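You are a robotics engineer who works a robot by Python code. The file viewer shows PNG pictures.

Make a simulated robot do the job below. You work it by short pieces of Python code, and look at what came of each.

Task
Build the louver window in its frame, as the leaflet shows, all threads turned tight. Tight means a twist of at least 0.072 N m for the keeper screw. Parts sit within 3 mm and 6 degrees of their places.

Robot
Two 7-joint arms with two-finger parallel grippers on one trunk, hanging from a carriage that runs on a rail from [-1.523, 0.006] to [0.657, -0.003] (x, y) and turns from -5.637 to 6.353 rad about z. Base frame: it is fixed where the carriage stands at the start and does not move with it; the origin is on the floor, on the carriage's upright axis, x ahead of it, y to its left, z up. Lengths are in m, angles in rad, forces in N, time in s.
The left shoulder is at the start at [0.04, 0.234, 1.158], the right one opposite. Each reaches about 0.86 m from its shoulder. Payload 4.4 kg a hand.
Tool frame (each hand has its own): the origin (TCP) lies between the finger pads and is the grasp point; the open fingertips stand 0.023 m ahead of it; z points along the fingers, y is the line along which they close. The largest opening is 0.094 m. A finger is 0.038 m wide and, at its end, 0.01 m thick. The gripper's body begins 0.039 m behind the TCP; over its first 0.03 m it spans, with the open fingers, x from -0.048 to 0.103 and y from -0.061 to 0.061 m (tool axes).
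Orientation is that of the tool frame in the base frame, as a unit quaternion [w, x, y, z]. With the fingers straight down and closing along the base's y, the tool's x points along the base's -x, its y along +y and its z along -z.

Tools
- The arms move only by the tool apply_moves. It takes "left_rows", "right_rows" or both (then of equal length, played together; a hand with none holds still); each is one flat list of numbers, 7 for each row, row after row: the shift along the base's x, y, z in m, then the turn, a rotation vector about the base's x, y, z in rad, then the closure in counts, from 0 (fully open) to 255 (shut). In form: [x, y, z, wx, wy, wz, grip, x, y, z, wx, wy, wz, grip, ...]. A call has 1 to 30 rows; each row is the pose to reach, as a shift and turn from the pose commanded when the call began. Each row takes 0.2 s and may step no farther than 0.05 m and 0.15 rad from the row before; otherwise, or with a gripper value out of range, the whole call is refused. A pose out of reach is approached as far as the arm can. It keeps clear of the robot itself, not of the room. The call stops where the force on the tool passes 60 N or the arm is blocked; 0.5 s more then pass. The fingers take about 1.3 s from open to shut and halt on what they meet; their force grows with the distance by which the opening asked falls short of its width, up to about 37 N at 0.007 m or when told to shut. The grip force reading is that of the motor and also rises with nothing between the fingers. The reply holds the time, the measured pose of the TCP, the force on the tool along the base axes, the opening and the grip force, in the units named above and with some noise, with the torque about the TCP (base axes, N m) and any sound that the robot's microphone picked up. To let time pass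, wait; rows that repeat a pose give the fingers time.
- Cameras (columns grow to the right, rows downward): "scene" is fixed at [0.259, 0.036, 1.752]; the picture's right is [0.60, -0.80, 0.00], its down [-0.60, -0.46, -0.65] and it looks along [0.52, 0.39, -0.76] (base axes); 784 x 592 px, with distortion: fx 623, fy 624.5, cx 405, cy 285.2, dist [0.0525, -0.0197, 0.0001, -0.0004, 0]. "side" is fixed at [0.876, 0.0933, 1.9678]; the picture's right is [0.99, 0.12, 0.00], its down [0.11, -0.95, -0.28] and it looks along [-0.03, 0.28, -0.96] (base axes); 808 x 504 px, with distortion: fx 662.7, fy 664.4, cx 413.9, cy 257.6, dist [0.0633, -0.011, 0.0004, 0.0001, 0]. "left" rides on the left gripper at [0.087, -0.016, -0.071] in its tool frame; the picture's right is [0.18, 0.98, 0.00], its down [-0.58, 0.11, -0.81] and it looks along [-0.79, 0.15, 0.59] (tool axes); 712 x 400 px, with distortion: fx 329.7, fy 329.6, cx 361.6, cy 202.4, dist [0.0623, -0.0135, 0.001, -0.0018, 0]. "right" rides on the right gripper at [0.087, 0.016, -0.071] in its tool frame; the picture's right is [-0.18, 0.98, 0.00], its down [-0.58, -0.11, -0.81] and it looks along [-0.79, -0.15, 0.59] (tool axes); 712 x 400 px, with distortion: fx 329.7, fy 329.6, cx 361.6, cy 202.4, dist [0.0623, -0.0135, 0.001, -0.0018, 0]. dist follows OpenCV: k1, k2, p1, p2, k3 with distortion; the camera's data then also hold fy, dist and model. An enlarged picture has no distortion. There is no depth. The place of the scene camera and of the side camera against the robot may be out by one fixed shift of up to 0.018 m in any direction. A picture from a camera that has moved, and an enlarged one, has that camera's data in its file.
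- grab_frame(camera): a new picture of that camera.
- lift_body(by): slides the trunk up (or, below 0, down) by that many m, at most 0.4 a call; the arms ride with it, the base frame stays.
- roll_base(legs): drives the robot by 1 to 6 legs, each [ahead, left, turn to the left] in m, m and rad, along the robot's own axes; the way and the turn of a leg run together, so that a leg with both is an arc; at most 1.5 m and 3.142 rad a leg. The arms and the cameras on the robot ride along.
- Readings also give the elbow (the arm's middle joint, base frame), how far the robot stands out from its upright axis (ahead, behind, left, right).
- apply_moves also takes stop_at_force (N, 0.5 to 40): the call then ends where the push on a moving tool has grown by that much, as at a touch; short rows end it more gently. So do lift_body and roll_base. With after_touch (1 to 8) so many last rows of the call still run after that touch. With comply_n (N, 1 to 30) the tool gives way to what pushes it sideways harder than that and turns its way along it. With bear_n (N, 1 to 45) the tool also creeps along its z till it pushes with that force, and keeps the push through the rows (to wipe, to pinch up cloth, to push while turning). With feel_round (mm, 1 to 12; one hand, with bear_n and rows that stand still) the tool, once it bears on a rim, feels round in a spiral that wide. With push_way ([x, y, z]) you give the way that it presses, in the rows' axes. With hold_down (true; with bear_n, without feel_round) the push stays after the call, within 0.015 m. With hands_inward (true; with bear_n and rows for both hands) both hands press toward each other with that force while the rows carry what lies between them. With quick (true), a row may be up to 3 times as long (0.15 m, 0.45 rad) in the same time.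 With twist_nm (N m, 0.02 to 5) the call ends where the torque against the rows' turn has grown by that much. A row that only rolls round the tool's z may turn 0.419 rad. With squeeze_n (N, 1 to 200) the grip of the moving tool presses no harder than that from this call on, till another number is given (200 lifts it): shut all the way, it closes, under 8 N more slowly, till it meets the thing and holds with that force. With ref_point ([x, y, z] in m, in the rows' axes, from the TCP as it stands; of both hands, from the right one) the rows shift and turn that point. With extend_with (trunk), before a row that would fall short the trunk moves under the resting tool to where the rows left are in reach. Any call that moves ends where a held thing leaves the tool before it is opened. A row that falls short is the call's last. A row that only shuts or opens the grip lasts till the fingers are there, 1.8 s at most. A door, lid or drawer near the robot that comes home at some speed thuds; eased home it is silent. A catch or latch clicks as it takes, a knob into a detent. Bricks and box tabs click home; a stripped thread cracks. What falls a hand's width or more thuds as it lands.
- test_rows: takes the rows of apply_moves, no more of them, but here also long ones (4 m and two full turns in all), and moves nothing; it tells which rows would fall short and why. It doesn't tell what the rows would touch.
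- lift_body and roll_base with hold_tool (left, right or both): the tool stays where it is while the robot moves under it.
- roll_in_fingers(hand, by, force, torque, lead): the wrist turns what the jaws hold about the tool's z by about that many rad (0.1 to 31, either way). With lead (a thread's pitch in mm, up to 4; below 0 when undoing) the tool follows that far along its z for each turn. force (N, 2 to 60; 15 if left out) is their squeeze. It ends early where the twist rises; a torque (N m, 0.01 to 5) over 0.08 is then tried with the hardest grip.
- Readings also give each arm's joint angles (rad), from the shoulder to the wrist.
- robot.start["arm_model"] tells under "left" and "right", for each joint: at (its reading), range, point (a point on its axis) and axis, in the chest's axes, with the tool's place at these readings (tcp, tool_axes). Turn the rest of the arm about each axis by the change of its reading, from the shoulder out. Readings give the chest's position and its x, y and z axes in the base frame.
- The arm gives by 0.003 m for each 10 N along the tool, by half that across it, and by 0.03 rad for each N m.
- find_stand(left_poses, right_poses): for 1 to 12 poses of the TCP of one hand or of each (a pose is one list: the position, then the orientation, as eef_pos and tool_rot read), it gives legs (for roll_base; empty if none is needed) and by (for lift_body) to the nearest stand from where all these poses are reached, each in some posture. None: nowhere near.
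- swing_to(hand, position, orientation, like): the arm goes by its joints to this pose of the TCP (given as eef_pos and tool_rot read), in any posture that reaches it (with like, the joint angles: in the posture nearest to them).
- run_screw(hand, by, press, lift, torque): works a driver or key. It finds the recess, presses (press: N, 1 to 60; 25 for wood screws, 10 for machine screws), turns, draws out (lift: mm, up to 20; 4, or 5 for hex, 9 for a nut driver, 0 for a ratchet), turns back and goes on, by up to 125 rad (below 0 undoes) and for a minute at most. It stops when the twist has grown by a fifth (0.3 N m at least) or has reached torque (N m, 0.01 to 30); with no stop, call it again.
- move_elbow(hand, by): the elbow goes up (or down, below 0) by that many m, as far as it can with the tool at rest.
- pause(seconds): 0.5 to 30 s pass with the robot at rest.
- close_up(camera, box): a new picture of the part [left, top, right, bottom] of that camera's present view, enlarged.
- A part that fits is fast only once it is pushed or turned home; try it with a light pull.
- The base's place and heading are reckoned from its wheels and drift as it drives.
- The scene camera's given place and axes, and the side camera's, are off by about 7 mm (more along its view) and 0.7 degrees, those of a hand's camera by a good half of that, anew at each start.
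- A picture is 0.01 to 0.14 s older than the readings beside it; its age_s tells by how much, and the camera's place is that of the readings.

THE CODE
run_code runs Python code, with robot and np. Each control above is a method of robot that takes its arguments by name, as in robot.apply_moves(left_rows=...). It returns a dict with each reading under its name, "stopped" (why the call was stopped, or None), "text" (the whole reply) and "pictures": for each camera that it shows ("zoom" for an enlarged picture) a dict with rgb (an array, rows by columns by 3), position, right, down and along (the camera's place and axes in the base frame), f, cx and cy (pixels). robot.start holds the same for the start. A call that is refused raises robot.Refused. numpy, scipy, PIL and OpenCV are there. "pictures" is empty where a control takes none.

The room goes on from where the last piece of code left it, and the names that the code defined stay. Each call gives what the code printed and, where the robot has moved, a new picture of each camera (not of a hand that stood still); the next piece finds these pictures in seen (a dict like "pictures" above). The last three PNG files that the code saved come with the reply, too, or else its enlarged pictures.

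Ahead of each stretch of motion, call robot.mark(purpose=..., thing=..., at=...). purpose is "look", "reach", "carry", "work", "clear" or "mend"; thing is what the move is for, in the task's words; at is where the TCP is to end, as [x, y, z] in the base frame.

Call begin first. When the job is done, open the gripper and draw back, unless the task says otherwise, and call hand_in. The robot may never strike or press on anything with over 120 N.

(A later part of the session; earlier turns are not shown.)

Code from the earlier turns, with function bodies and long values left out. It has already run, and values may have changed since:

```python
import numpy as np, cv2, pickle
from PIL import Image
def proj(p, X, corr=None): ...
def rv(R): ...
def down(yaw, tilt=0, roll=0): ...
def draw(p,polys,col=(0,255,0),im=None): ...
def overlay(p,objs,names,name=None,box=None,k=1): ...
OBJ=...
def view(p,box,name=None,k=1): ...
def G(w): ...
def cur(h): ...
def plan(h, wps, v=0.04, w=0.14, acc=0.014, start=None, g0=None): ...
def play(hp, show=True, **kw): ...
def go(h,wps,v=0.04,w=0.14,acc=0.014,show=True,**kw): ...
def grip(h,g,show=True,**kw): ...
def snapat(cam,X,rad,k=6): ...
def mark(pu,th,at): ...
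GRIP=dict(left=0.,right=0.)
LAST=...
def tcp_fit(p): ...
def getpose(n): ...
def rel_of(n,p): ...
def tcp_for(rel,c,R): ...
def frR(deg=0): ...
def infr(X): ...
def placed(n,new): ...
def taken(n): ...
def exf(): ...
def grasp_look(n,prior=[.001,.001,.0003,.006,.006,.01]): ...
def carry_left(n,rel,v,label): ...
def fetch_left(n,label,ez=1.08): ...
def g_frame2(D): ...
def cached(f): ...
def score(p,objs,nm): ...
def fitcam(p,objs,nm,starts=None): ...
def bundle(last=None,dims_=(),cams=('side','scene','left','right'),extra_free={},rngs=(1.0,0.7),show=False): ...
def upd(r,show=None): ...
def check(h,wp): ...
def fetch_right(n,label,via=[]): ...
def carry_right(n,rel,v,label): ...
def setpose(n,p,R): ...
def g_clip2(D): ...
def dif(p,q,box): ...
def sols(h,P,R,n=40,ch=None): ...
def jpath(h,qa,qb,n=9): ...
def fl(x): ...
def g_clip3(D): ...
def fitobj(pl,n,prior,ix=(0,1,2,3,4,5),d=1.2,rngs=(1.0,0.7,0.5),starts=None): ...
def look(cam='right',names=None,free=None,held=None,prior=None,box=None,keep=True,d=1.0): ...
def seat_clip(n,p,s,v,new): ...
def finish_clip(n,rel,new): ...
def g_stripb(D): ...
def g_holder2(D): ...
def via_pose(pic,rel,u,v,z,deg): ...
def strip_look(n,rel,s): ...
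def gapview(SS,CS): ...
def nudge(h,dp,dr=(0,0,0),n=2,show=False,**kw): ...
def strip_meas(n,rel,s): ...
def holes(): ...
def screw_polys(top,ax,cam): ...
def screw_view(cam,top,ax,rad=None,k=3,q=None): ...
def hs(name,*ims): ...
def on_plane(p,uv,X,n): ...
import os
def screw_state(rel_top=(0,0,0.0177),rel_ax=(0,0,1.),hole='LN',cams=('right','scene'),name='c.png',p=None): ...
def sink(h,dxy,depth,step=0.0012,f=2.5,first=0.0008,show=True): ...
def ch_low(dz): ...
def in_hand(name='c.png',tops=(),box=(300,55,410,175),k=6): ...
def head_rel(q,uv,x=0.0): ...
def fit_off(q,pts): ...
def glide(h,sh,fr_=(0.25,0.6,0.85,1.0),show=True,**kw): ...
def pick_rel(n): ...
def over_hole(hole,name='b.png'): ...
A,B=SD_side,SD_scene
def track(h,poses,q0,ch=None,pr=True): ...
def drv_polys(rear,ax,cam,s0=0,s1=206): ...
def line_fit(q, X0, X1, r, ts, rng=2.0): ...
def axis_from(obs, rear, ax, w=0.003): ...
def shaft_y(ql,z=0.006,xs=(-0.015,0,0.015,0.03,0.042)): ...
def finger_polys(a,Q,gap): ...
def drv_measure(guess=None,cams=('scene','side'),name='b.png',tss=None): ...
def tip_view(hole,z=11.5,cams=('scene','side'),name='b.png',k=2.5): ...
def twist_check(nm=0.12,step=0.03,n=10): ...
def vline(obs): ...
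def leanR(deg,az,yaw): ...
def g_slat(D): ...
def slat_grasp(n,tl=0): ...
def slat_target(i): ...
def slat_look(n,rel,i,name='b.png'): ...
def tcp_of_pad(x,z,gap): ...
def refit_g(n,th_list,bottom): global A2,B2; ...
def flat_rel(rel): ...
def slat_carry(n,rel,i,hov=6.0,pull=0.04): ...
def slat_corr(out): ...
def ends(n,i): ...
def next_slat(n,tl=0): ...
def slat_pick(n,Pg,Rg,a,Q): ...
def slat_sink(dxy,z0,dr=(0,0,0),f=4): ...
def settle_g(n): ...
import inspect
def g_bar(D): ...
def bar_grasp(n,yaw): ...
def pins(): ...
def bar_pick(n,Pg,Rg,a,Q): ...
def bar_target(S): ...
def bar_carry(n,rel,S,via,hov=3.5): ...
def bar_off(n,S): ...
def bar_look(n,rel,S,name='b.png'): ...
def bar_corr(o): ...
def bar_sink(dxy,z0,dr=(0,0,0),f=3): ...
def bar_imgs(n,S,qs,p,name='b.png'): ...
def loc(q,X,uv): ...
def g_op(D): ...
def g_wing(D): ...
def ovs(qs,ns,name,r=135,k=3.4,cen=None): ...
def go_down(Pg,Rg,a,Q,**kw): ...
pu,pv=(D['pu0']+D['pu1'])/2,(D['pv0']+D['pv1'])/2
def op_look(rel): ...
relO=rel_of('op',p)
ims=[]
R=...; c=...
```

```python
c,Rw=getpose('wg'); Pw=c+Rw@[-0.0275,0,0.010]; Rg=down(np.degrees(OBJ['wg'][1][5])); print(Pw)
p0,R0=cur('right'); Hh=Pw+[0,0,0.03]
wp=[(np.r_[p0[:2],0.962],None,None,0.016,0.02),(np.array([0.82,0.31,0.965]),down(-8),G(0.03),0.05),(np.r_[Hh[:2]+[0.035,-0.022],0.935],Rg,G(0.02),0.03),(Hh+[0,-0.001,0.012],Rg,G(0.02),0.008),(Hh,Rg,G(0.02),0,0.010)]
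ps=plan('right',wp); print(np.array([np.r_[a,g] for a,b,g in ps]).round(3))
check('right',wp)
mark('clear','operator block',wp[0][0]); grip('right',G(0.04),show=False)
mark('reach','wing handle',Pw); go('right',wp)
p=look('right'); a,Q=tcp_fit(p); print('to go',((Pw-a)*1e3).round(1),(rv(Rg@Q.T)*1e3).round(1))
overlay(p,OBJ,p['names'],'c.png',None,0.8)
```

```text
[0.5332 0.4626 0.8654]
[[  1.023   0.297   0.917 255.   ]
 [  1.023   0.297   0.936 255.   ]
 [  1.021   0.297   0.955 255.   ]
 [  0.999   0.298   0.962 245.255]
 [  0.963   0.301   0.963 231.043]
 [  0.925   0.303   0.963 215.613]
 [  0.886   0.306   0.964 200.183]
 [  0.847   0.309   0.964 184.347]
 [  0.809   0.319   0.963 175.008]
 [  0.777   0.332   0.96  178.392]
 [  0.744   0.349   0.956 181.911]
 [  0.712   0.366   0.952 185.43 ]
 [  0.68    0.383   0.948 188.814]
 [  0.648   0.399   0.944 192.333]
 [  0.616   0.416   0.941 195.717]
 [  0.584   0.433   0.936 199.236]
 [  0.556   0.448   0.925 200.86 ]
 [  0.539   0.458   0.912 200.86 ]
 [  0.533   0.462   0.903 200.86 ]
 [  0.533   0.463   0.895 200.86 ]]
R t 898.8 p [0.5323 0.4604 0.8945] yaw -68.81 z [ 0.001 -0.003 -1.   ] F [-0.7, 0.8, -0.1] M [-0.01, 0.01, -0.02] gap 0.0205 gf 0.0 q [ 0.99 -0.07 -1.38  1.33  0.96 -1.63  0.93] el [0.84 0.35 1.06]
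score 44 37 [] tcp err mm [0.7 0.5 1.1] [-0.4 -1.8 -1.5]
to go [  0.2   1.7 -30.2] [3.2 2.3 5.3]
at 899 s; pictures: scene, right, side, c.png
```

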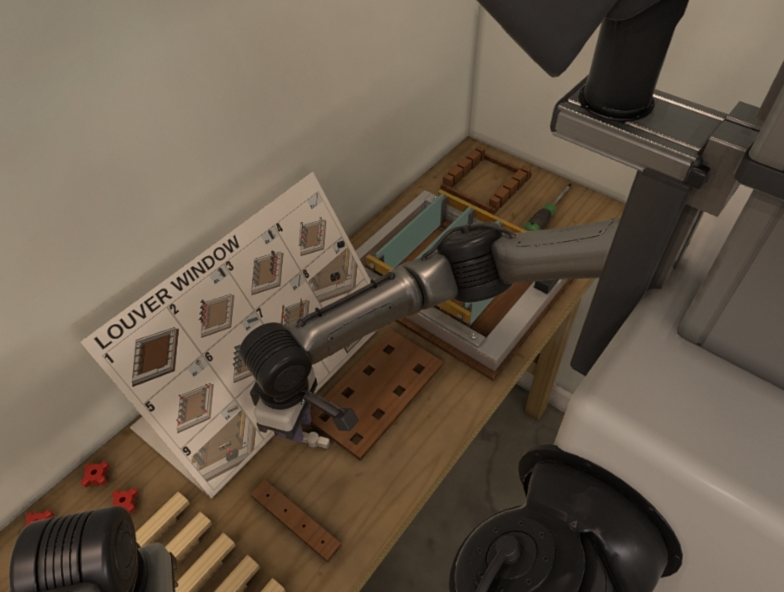

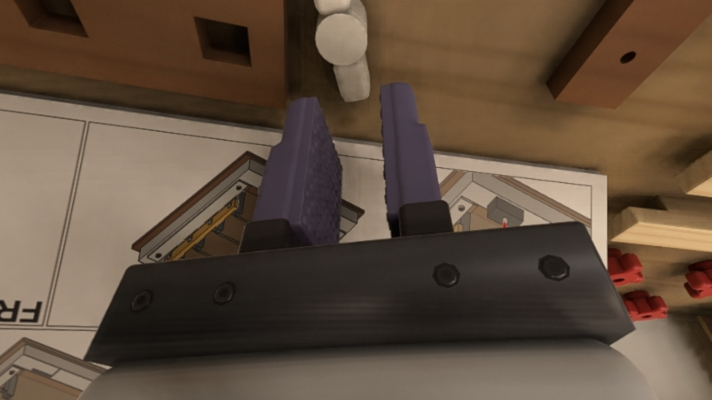

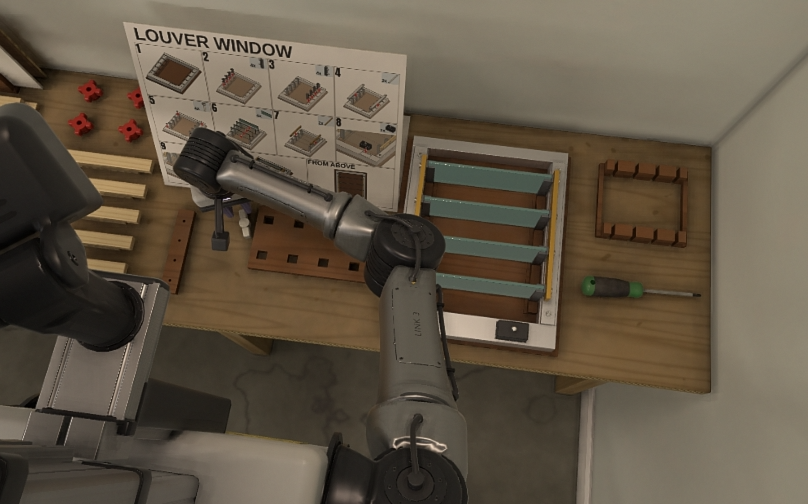

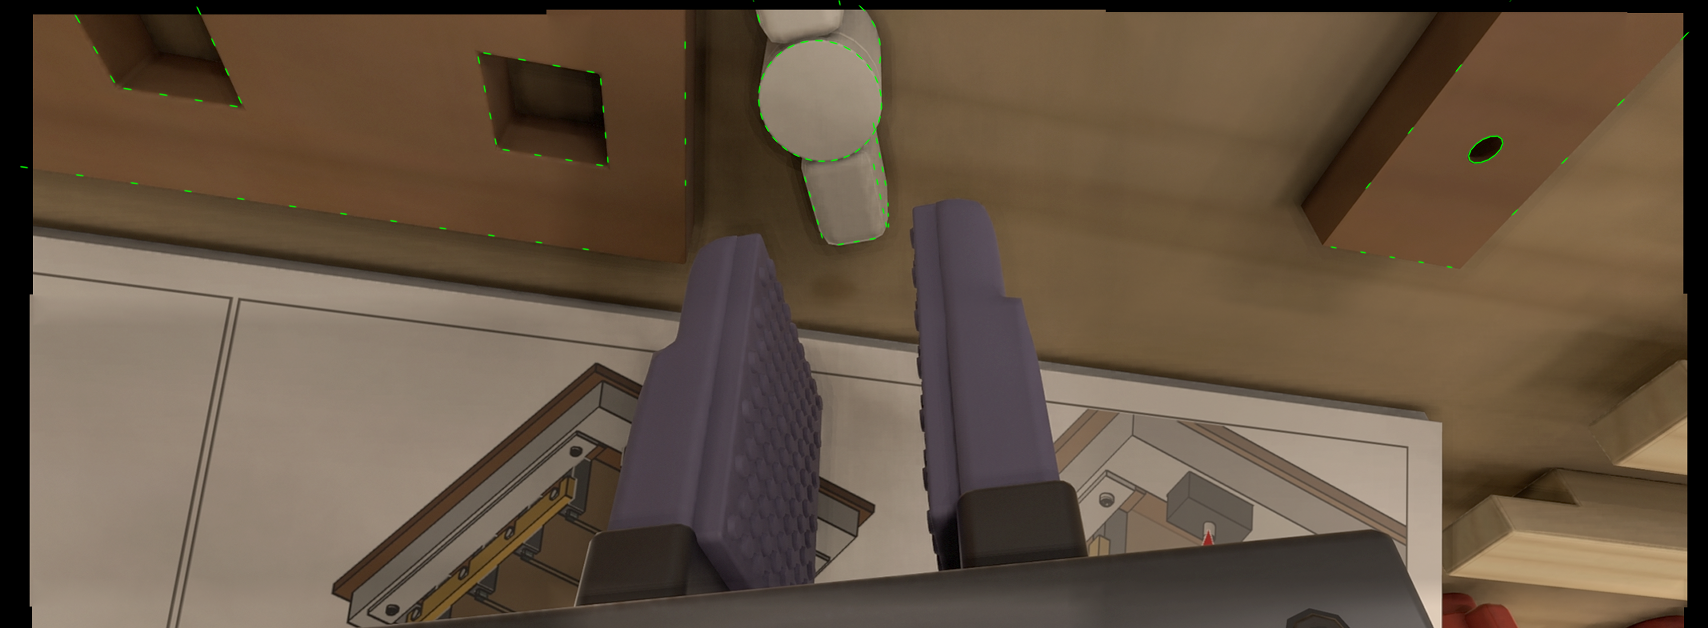

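```python
c=getpose('op')[0]; pts=np.array([c+[sx*0.04,sy*0.03,z] for sx in(-1,1) for sy in(-1,1) for z in(0.015,-0.03)])
OA=snapat('side',pts,6); OB=snapat('scene',pts,6)
for q in(OA,OB): q['there']=set(OBJ)
OBJ['op'][1][3:5]=0; print(np.round(fitobj([OA],'op',[0.001,0.001,0.0002,0.002,0.002,0.01],(0,1,2,5),d=0.5)[:3],1),infr(getpose('op')[0]).round(2),OBJ['op'][1])
ovs([OA,OB],['op'],'a.png')
r=go_down(Pw,Rg,a,Q,); assert not r['stopped']
p=look('right'); rel=rel_of('wg',p); print('rel',(rel[0]*1e3).round(1),rel[1].round(3))
overlay(p,OBJ,p['names'],'c.png',None,0.8)
```

```text
[45.1 44.9 44.9] [  65.19 -165.03   21.63] [1.023  0.2959 0.9026 0.     0.     0.001 ]
R t 900.3 p [0.5318 0.4635 0.8675] yaw -68.65 z [ 0.001 -0.003 -1.   ] F [0.5, 0.1, 1.0] M [0.02, -0.03, 0.0] gap 0.0205 gf 0.0 q [ 0.96 -0.08 -1.4   1.26  0.93 -1.58  0.89] el [0.84 0.34 1.05]
score 45 22 [] tcp err mm [ 0.3 -0.  -1.6] [-1.8 -1.6 -2.8]
rel [28.6 -0.9 10.7] [[ 1.    -0.004  0.005]
 [-0.004 -1.    -0.   ]
 [ 0.005  0.    -1.   ]]
at 900 s; pictures: scene, right, side, a.png, c.png
```

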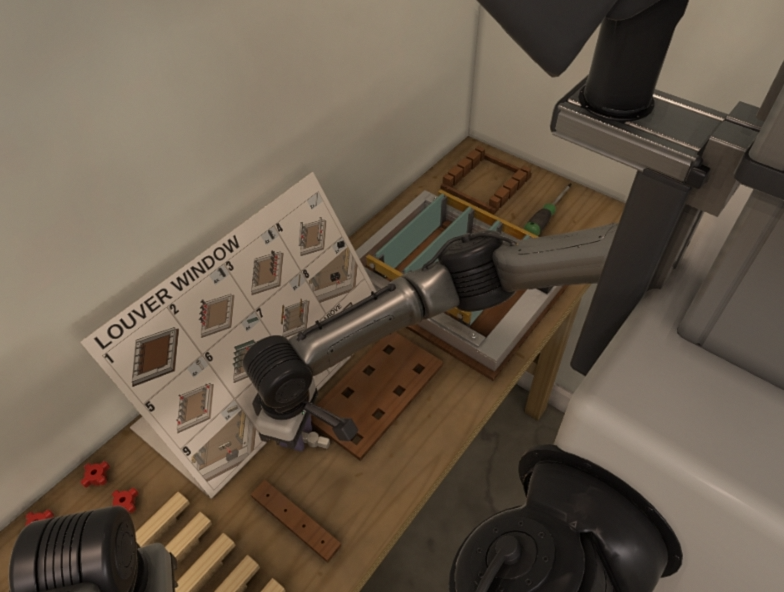

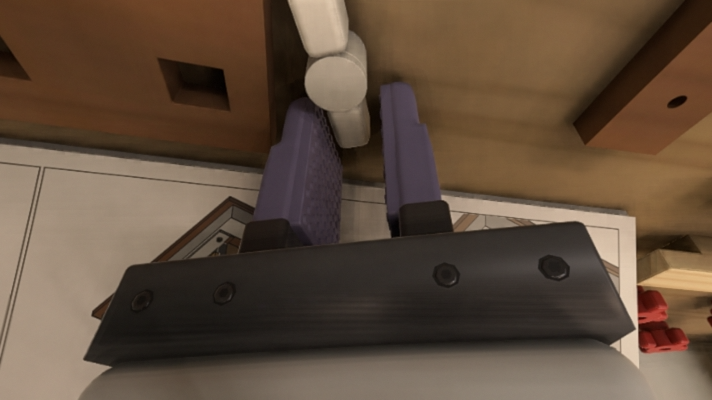

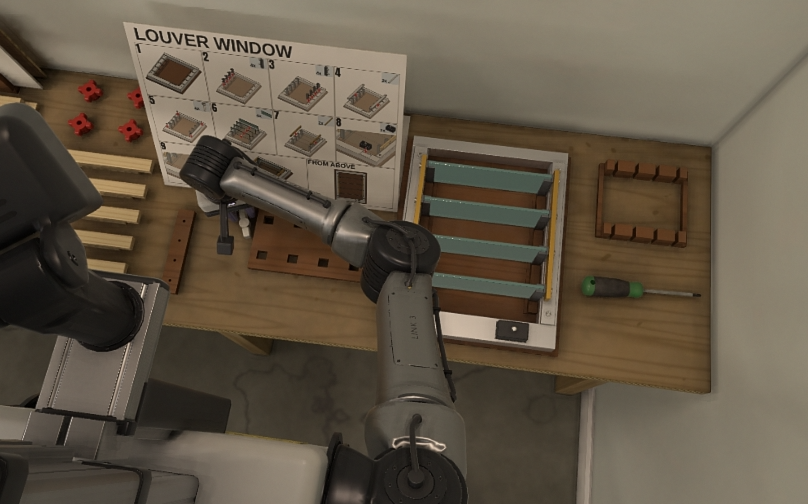

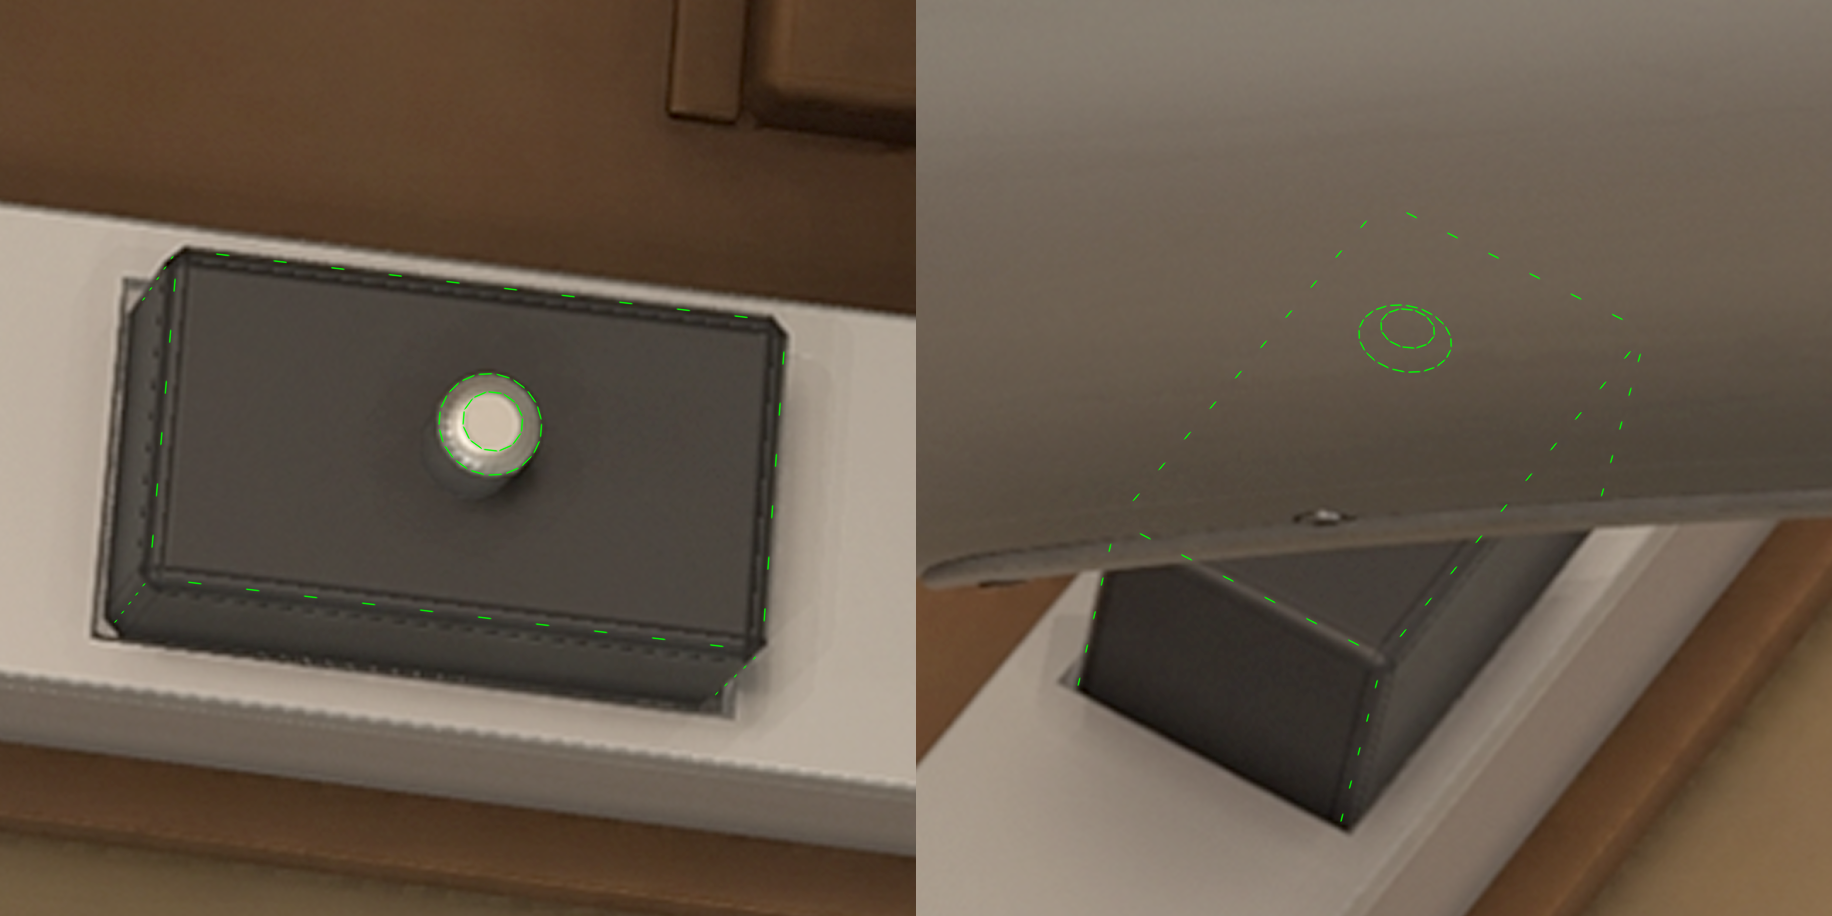

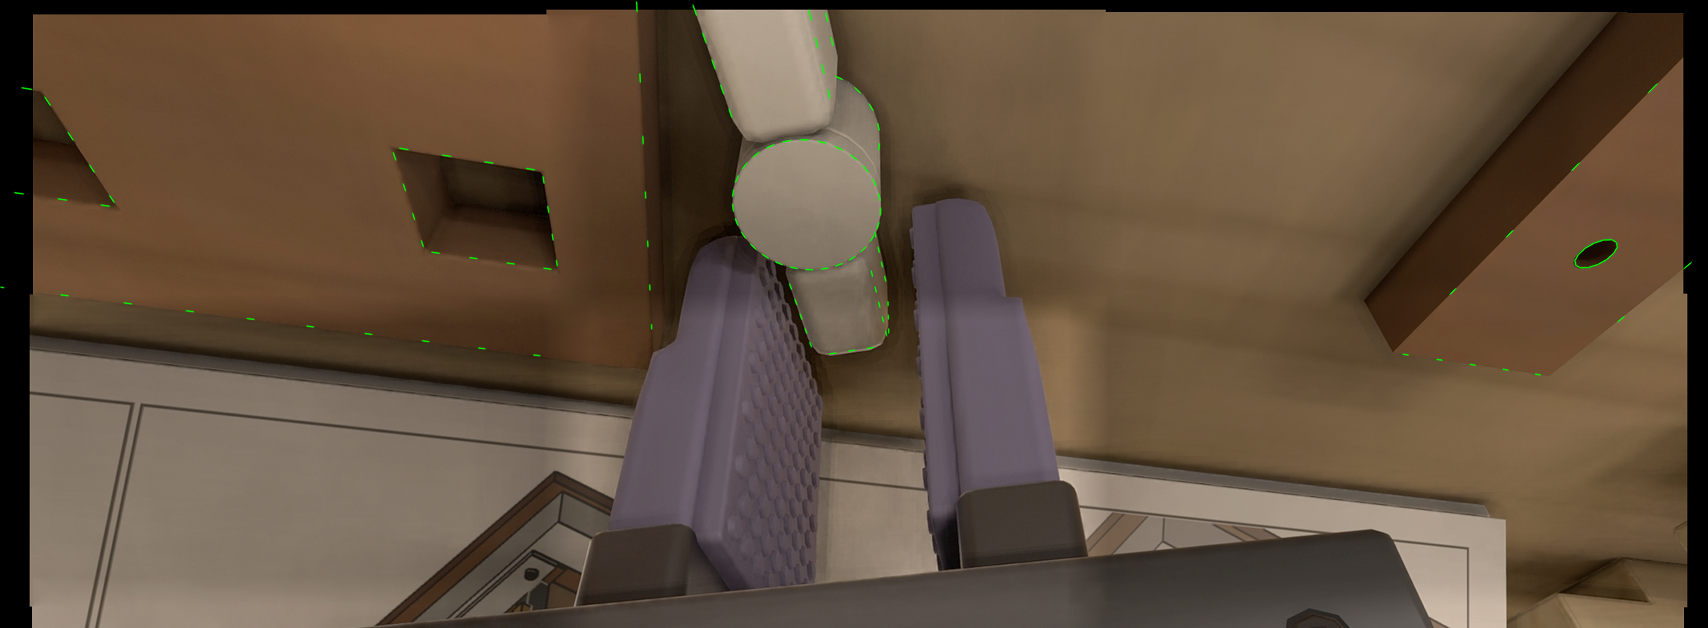

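```python
a,Q=tcp_fit(p); sh=[float(x) for x in Q@np.array([0.0014,-0.0008,0.0005])]
r=upd(robot.apply_moves(right_rows=sh+[0,0,0,float(G(0.018))]+sh+[0,0,0,255.],squeeze_n=200),'right'); GRIP['right']=255
if LAST['right_gripper_force']<30: grip('right',255,squeeze_n=200)
p=look('right',names=[n for n in OBJ if n!='wg'],free={'wg':(0,1,2,3,4,5)},prior=[0.0015,0.0015,0.001,0.02,0.02,0.03],d=0.7); relW=rel_of('wg',p); print('rel',(relW[0]*1e3).round(1),relW[1].round(3))
overlay(p,OBJ,['wg','holder','rack'],'c.png',None,0.8)
```

```text
R t 901.5 p [0.5342 0.4634 0.8667] yaw -68.65 z [ 0.002 -0.001 -1.   ] F [-0.3, 0.3, -0.5] M [-0.02, 0.02, -0.02] gap 0.0109 gf 37.1 q [ 0.96 -0.07 -1.4   1.27  0.93 -1.58  0.89] el [0.84 0.34 1.05]
score 26 12 [35.7, 35.6, 35.5] tcp err mm [-0.  -0.7 -1. ] [-2.   0.5 -2.5]
rel [27.5  0.   9.8] [[ 1.    -0.007  0.005]
 [-0.007 -1.     0.001]
 [ 0.005 -0.001 -1.   ]]
at 902 s; pictures: scene, right, side, c.png
```

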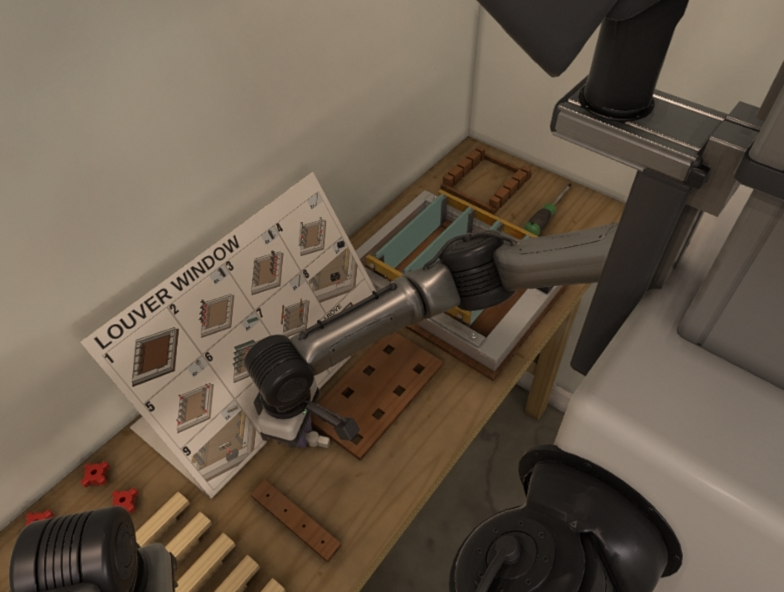

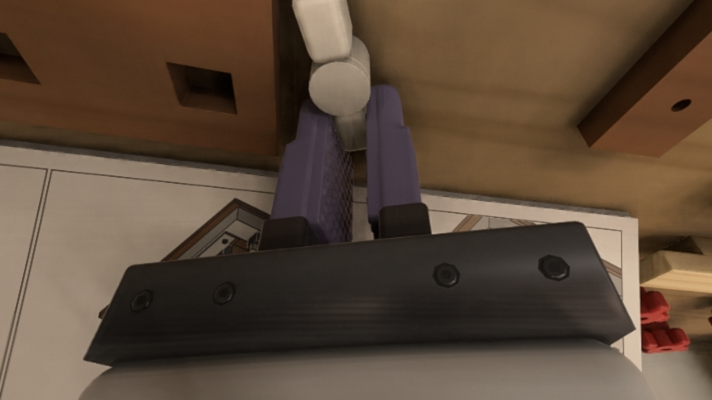

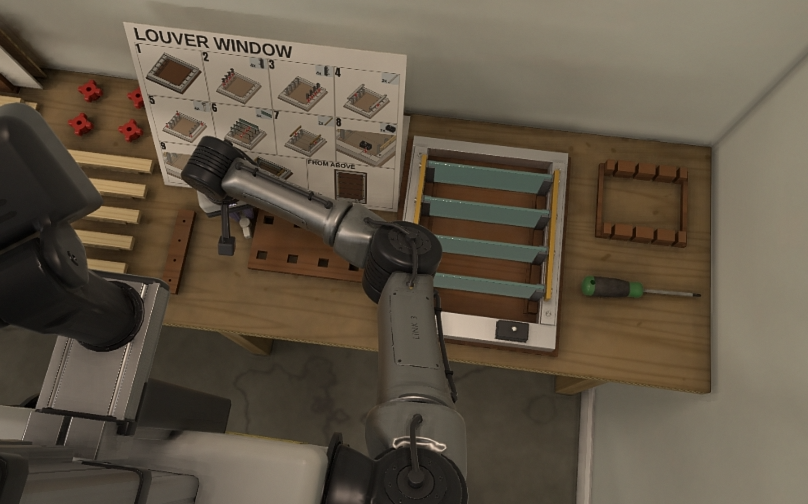

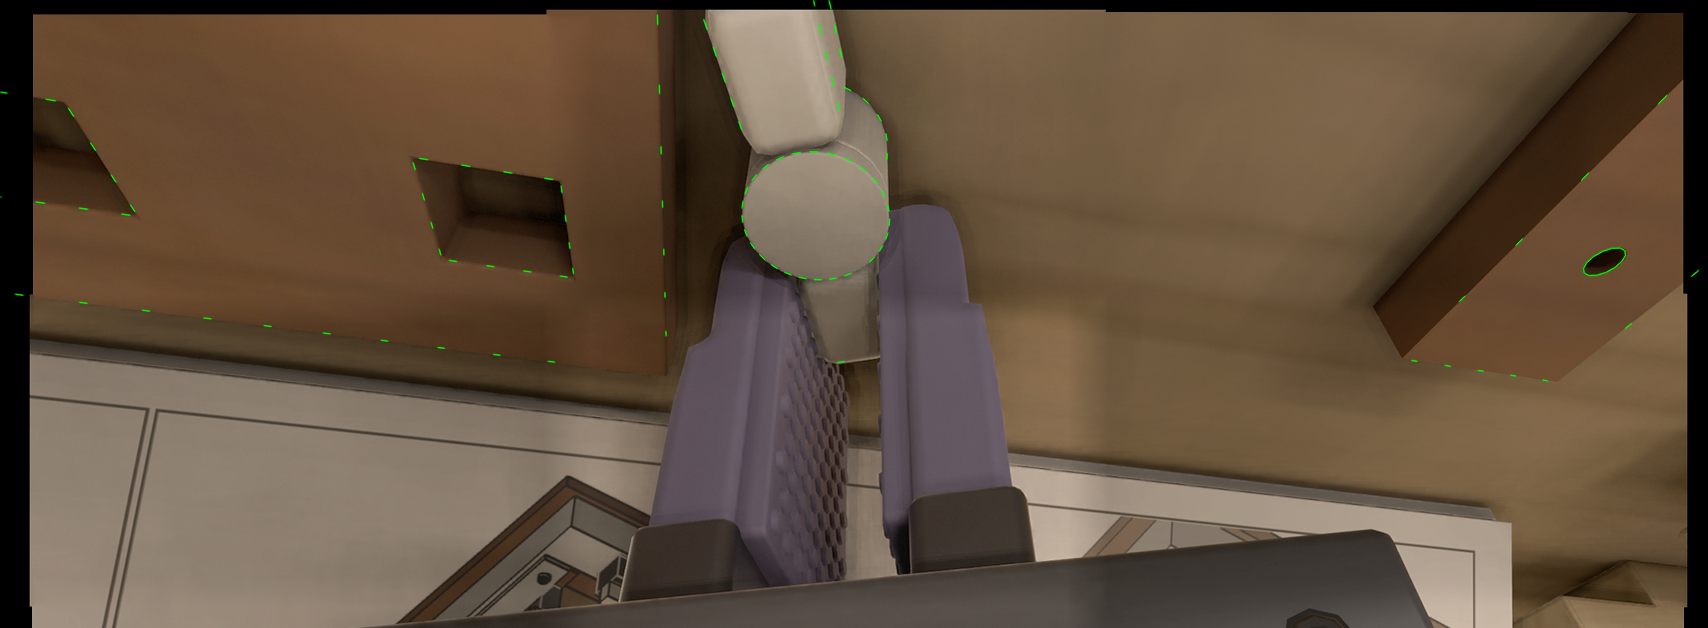

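```python
oc,oR=getpose('op'); P,R=tcp_for(relW,oc+[0,0,(12.2+4+16)*1e-3],frR()); p0,R0=cur('right'); zc=0.962
wp=[(p0+[0,-0.002,0.02],None,None,0.005,0.008),(np.r_[p0[:2]+[0.01,-0.015],0.93],None,None,0.025),(np.array([0.77,0.312,zc]),R,None,0.05),(np.r_[P[:2],zc],R,None,0.012),(P,R,None,0,0.008)]
ps=plan('right',wp,v=0.034,acc=0.008); check('right',wp); print(np.array([a for a,b,g in ps]).round(3)[::2],len(ps))
mark('carry','wing handle',P-[0,0,0.016]); r=play({'right':ps}); assert not r['stopped']
def wg_look(rel):
    p=look('right',held=('wg',rel),free={'wg':(0,1,2,3,4,5)},prior=[0.001,0.001,0.001,0.01,0.02,0.01],d=0.6); c,R=getpose('wg'); oc,oR=getpose('op')
    f=lambda: (((getpose('wg')[0]+getpose('wg')[1]@[0,0,-0.016]-oc)@frR()*1e3).round(2),((OBJ['wg'][1][3:]-[0,0,-0.0051])*1e3).round(1))
    print('by hand: hub bottom minus block top',*f(),'rel',(rel_of('wg',p)[0]*1e3).round(1))
    pts=np.array([c+[sx*0.05,sy*0.04,z] for sx in(-1,1) for sy in(-1,1) for z in(0.015,-0.05)])
    qs=[snapat(k,pts,6) for k in('side','scene')]
    for q in qs: q['there']=set(OBJ)
    rows=[]
    for q in qs:
        u=np.round(proj(q,c-[0,0,0.016])); overlay(q,OBJ,['op','wg'],'t.png',[u[0]-150,u[1]-130,u[0]+150,u[1]+130],3); rows.append(np.array(Image.open('t.png')))
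    os.remove('t.png'); hs('b.png',*rows); overlay(p,OBJ,['op','wg','frame','g4','kL','kR'],'c.png',[500,0,1600,700],1.5); return p,qs
p,qs=wg_look(relW)
```

```text
[[0.534 0.463 0.873]
 [0.535 0.461 0.889]
 [0.544 0.45  0.921]
 [0.589 0.421 0.936]
 [0.641 0.39  0.944]
 [0.694 0.358 0.951]
 [0.748 0.327 0.958]
 [0.808 0.31  0.962]
 [0.876 0.305 0.962]
 [0.941 0.3   0.962]
 [0.985 0.297 0.962]
 [0.995 0.296 0.951]] 24
R t 906.7 p [0.9959 0.2956 0.9444] yaw -0.46 z [ 0.004 -0.002 -1.   ] F [0.0, 0.1, 0.8] M [-0.01, 0.03, -0.02] gap 0.0109 gf 36.5 q [ 0.98  1.37 -1.49  2.38  1.12 -1.33 -0.52] el [1.25 0.11 1.2 ]
score 34 22 [31.1, 31.1, 31.1] tcp err mm [ 0.7 -0.5 -1.4] [-0.7 -0.2 -1.3]
by hand: hub bottom minus block top [ 1.02 -1.19 14.56] [-5.4  2.   3.8] rel [27.4  0.1  9.9]
at 907 s; pictures: scene, right, side, b.png, c.png
```

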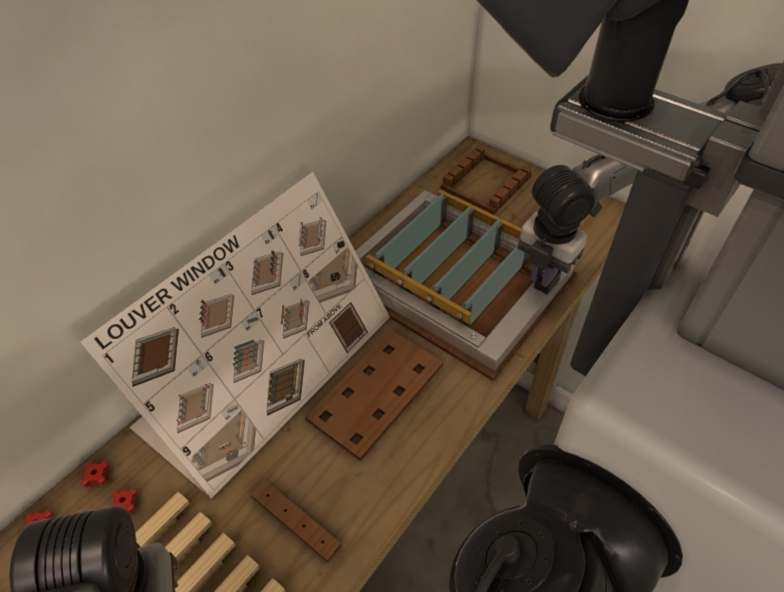

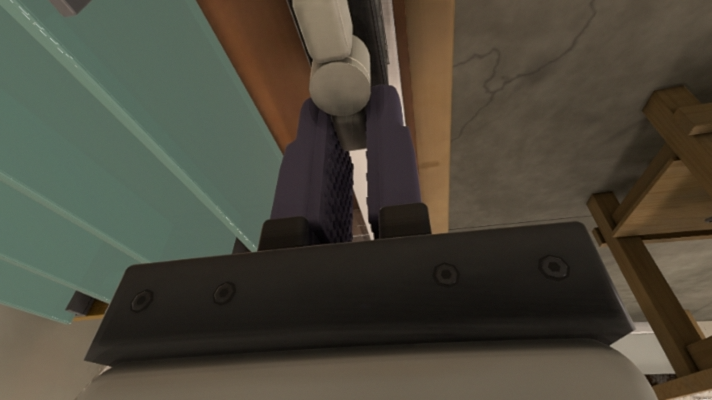

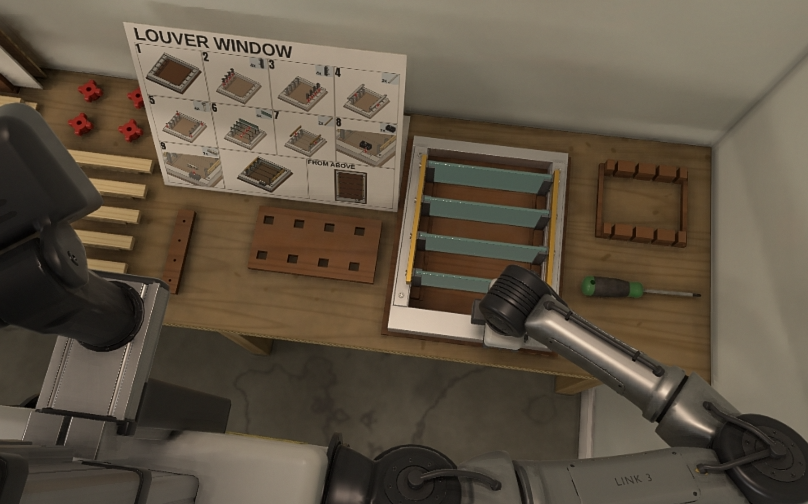

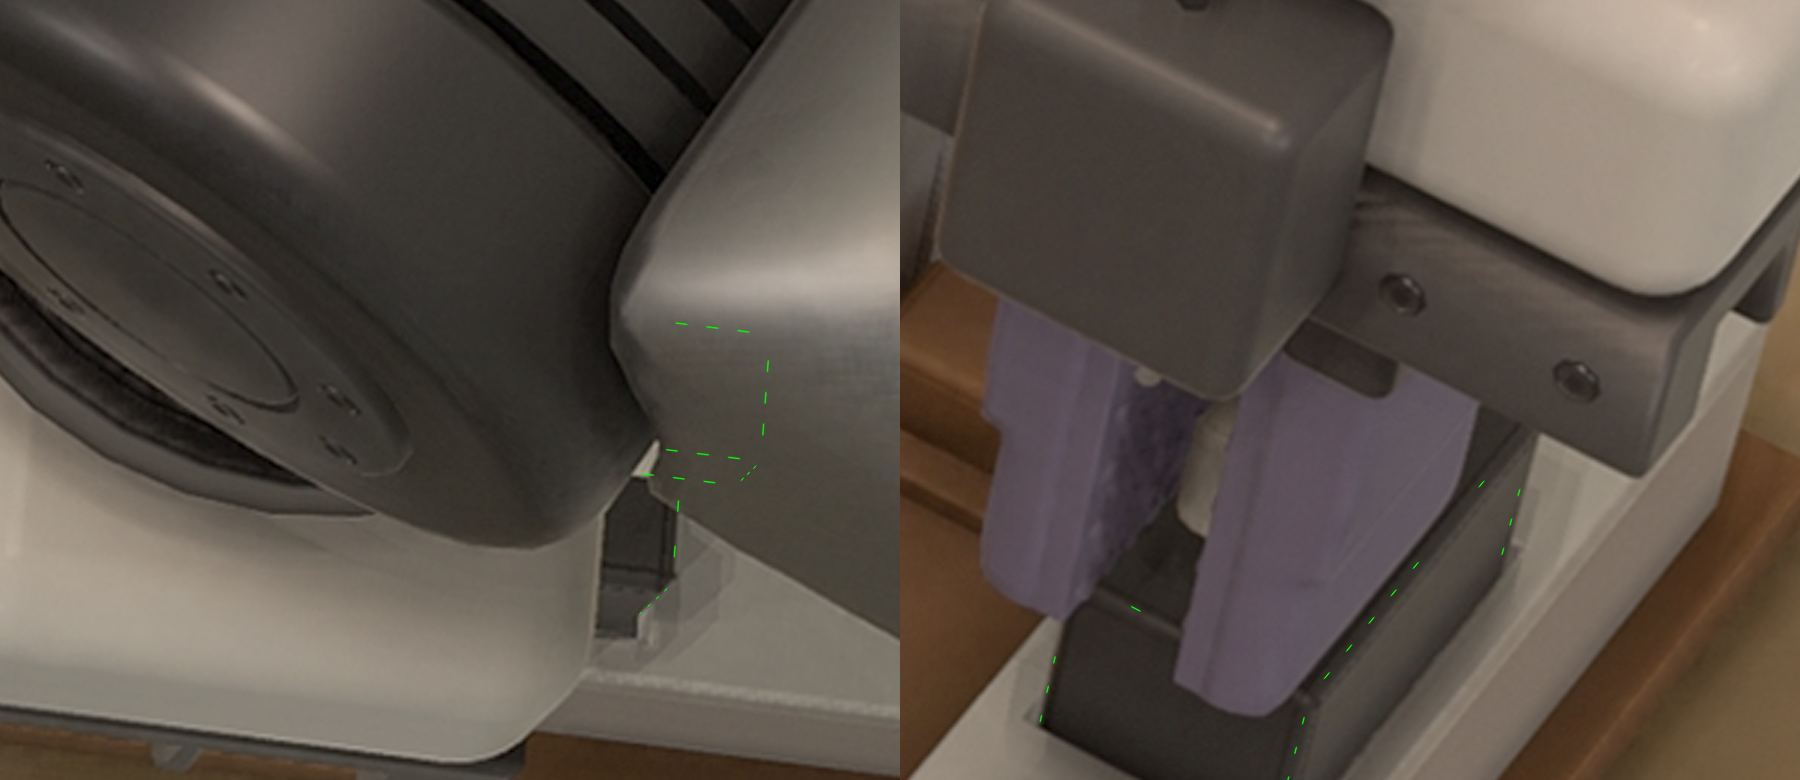

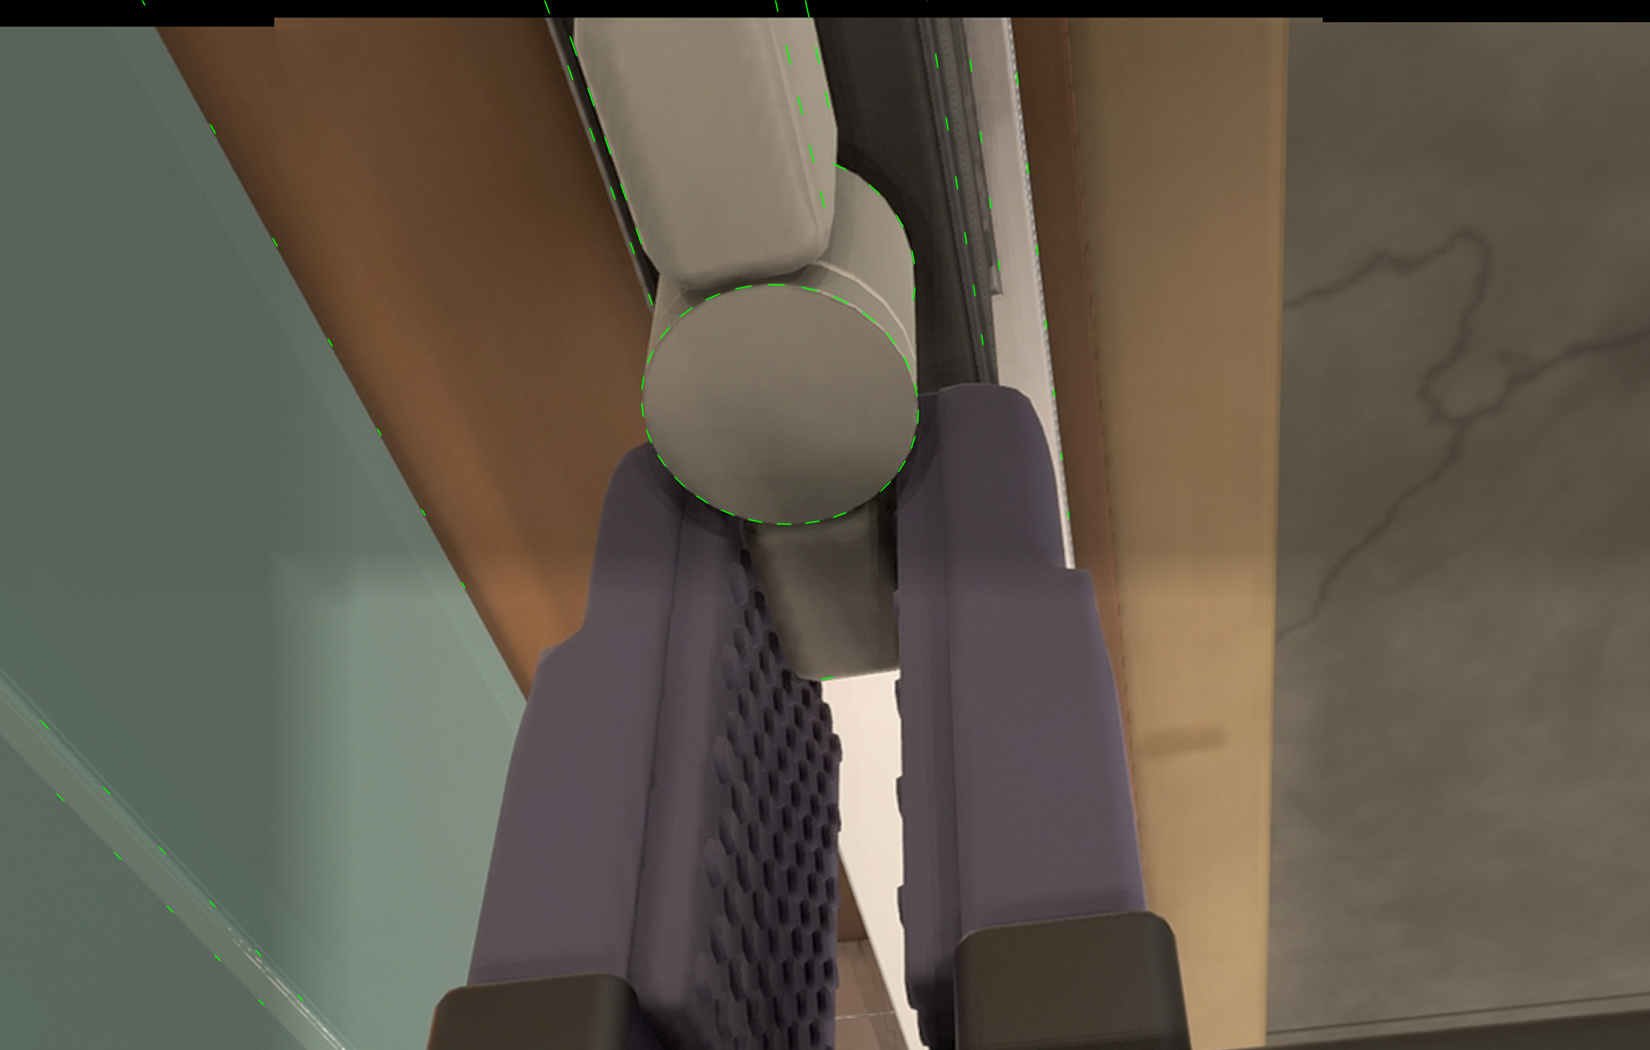

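```python
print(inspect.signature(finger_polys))
overlay(p,OBJ,p['names'],'c.png',None,0.9)
a,Q=tcp_fit(p); q=qs[1]; u=np.round(proj(q,a+[0,0,-0.01])); v=view(q,[u[0]-110,u[1]-90,u[0]+130,u[1]+110],None,6)
gp=0.0109/2; polys=[]
for s in(-1,1):
    polys.append(np.array([a+Q@np.array([x,s*gp,z]) for x,z in((-0.019,0),(-0.019,0.023),(0.019,0.023),(0.019,0))]))
c,R=getpose('wg'); polys.append(np.array([c+R@np.array([-25.6,y,z])*1e-3 for y,z in((-5.6,-1.8),(5.6,-1.8),(5.6,-14),(-5.6,-14),(-5.6,-1.8))]))
im=draw(v,polys); Image.fromarray(im if isinstance(im,np.ndarray) else im['rgb']).save('a.png')
```

```text
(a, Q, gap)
at 907 s; pictures: c.png, a.png
```

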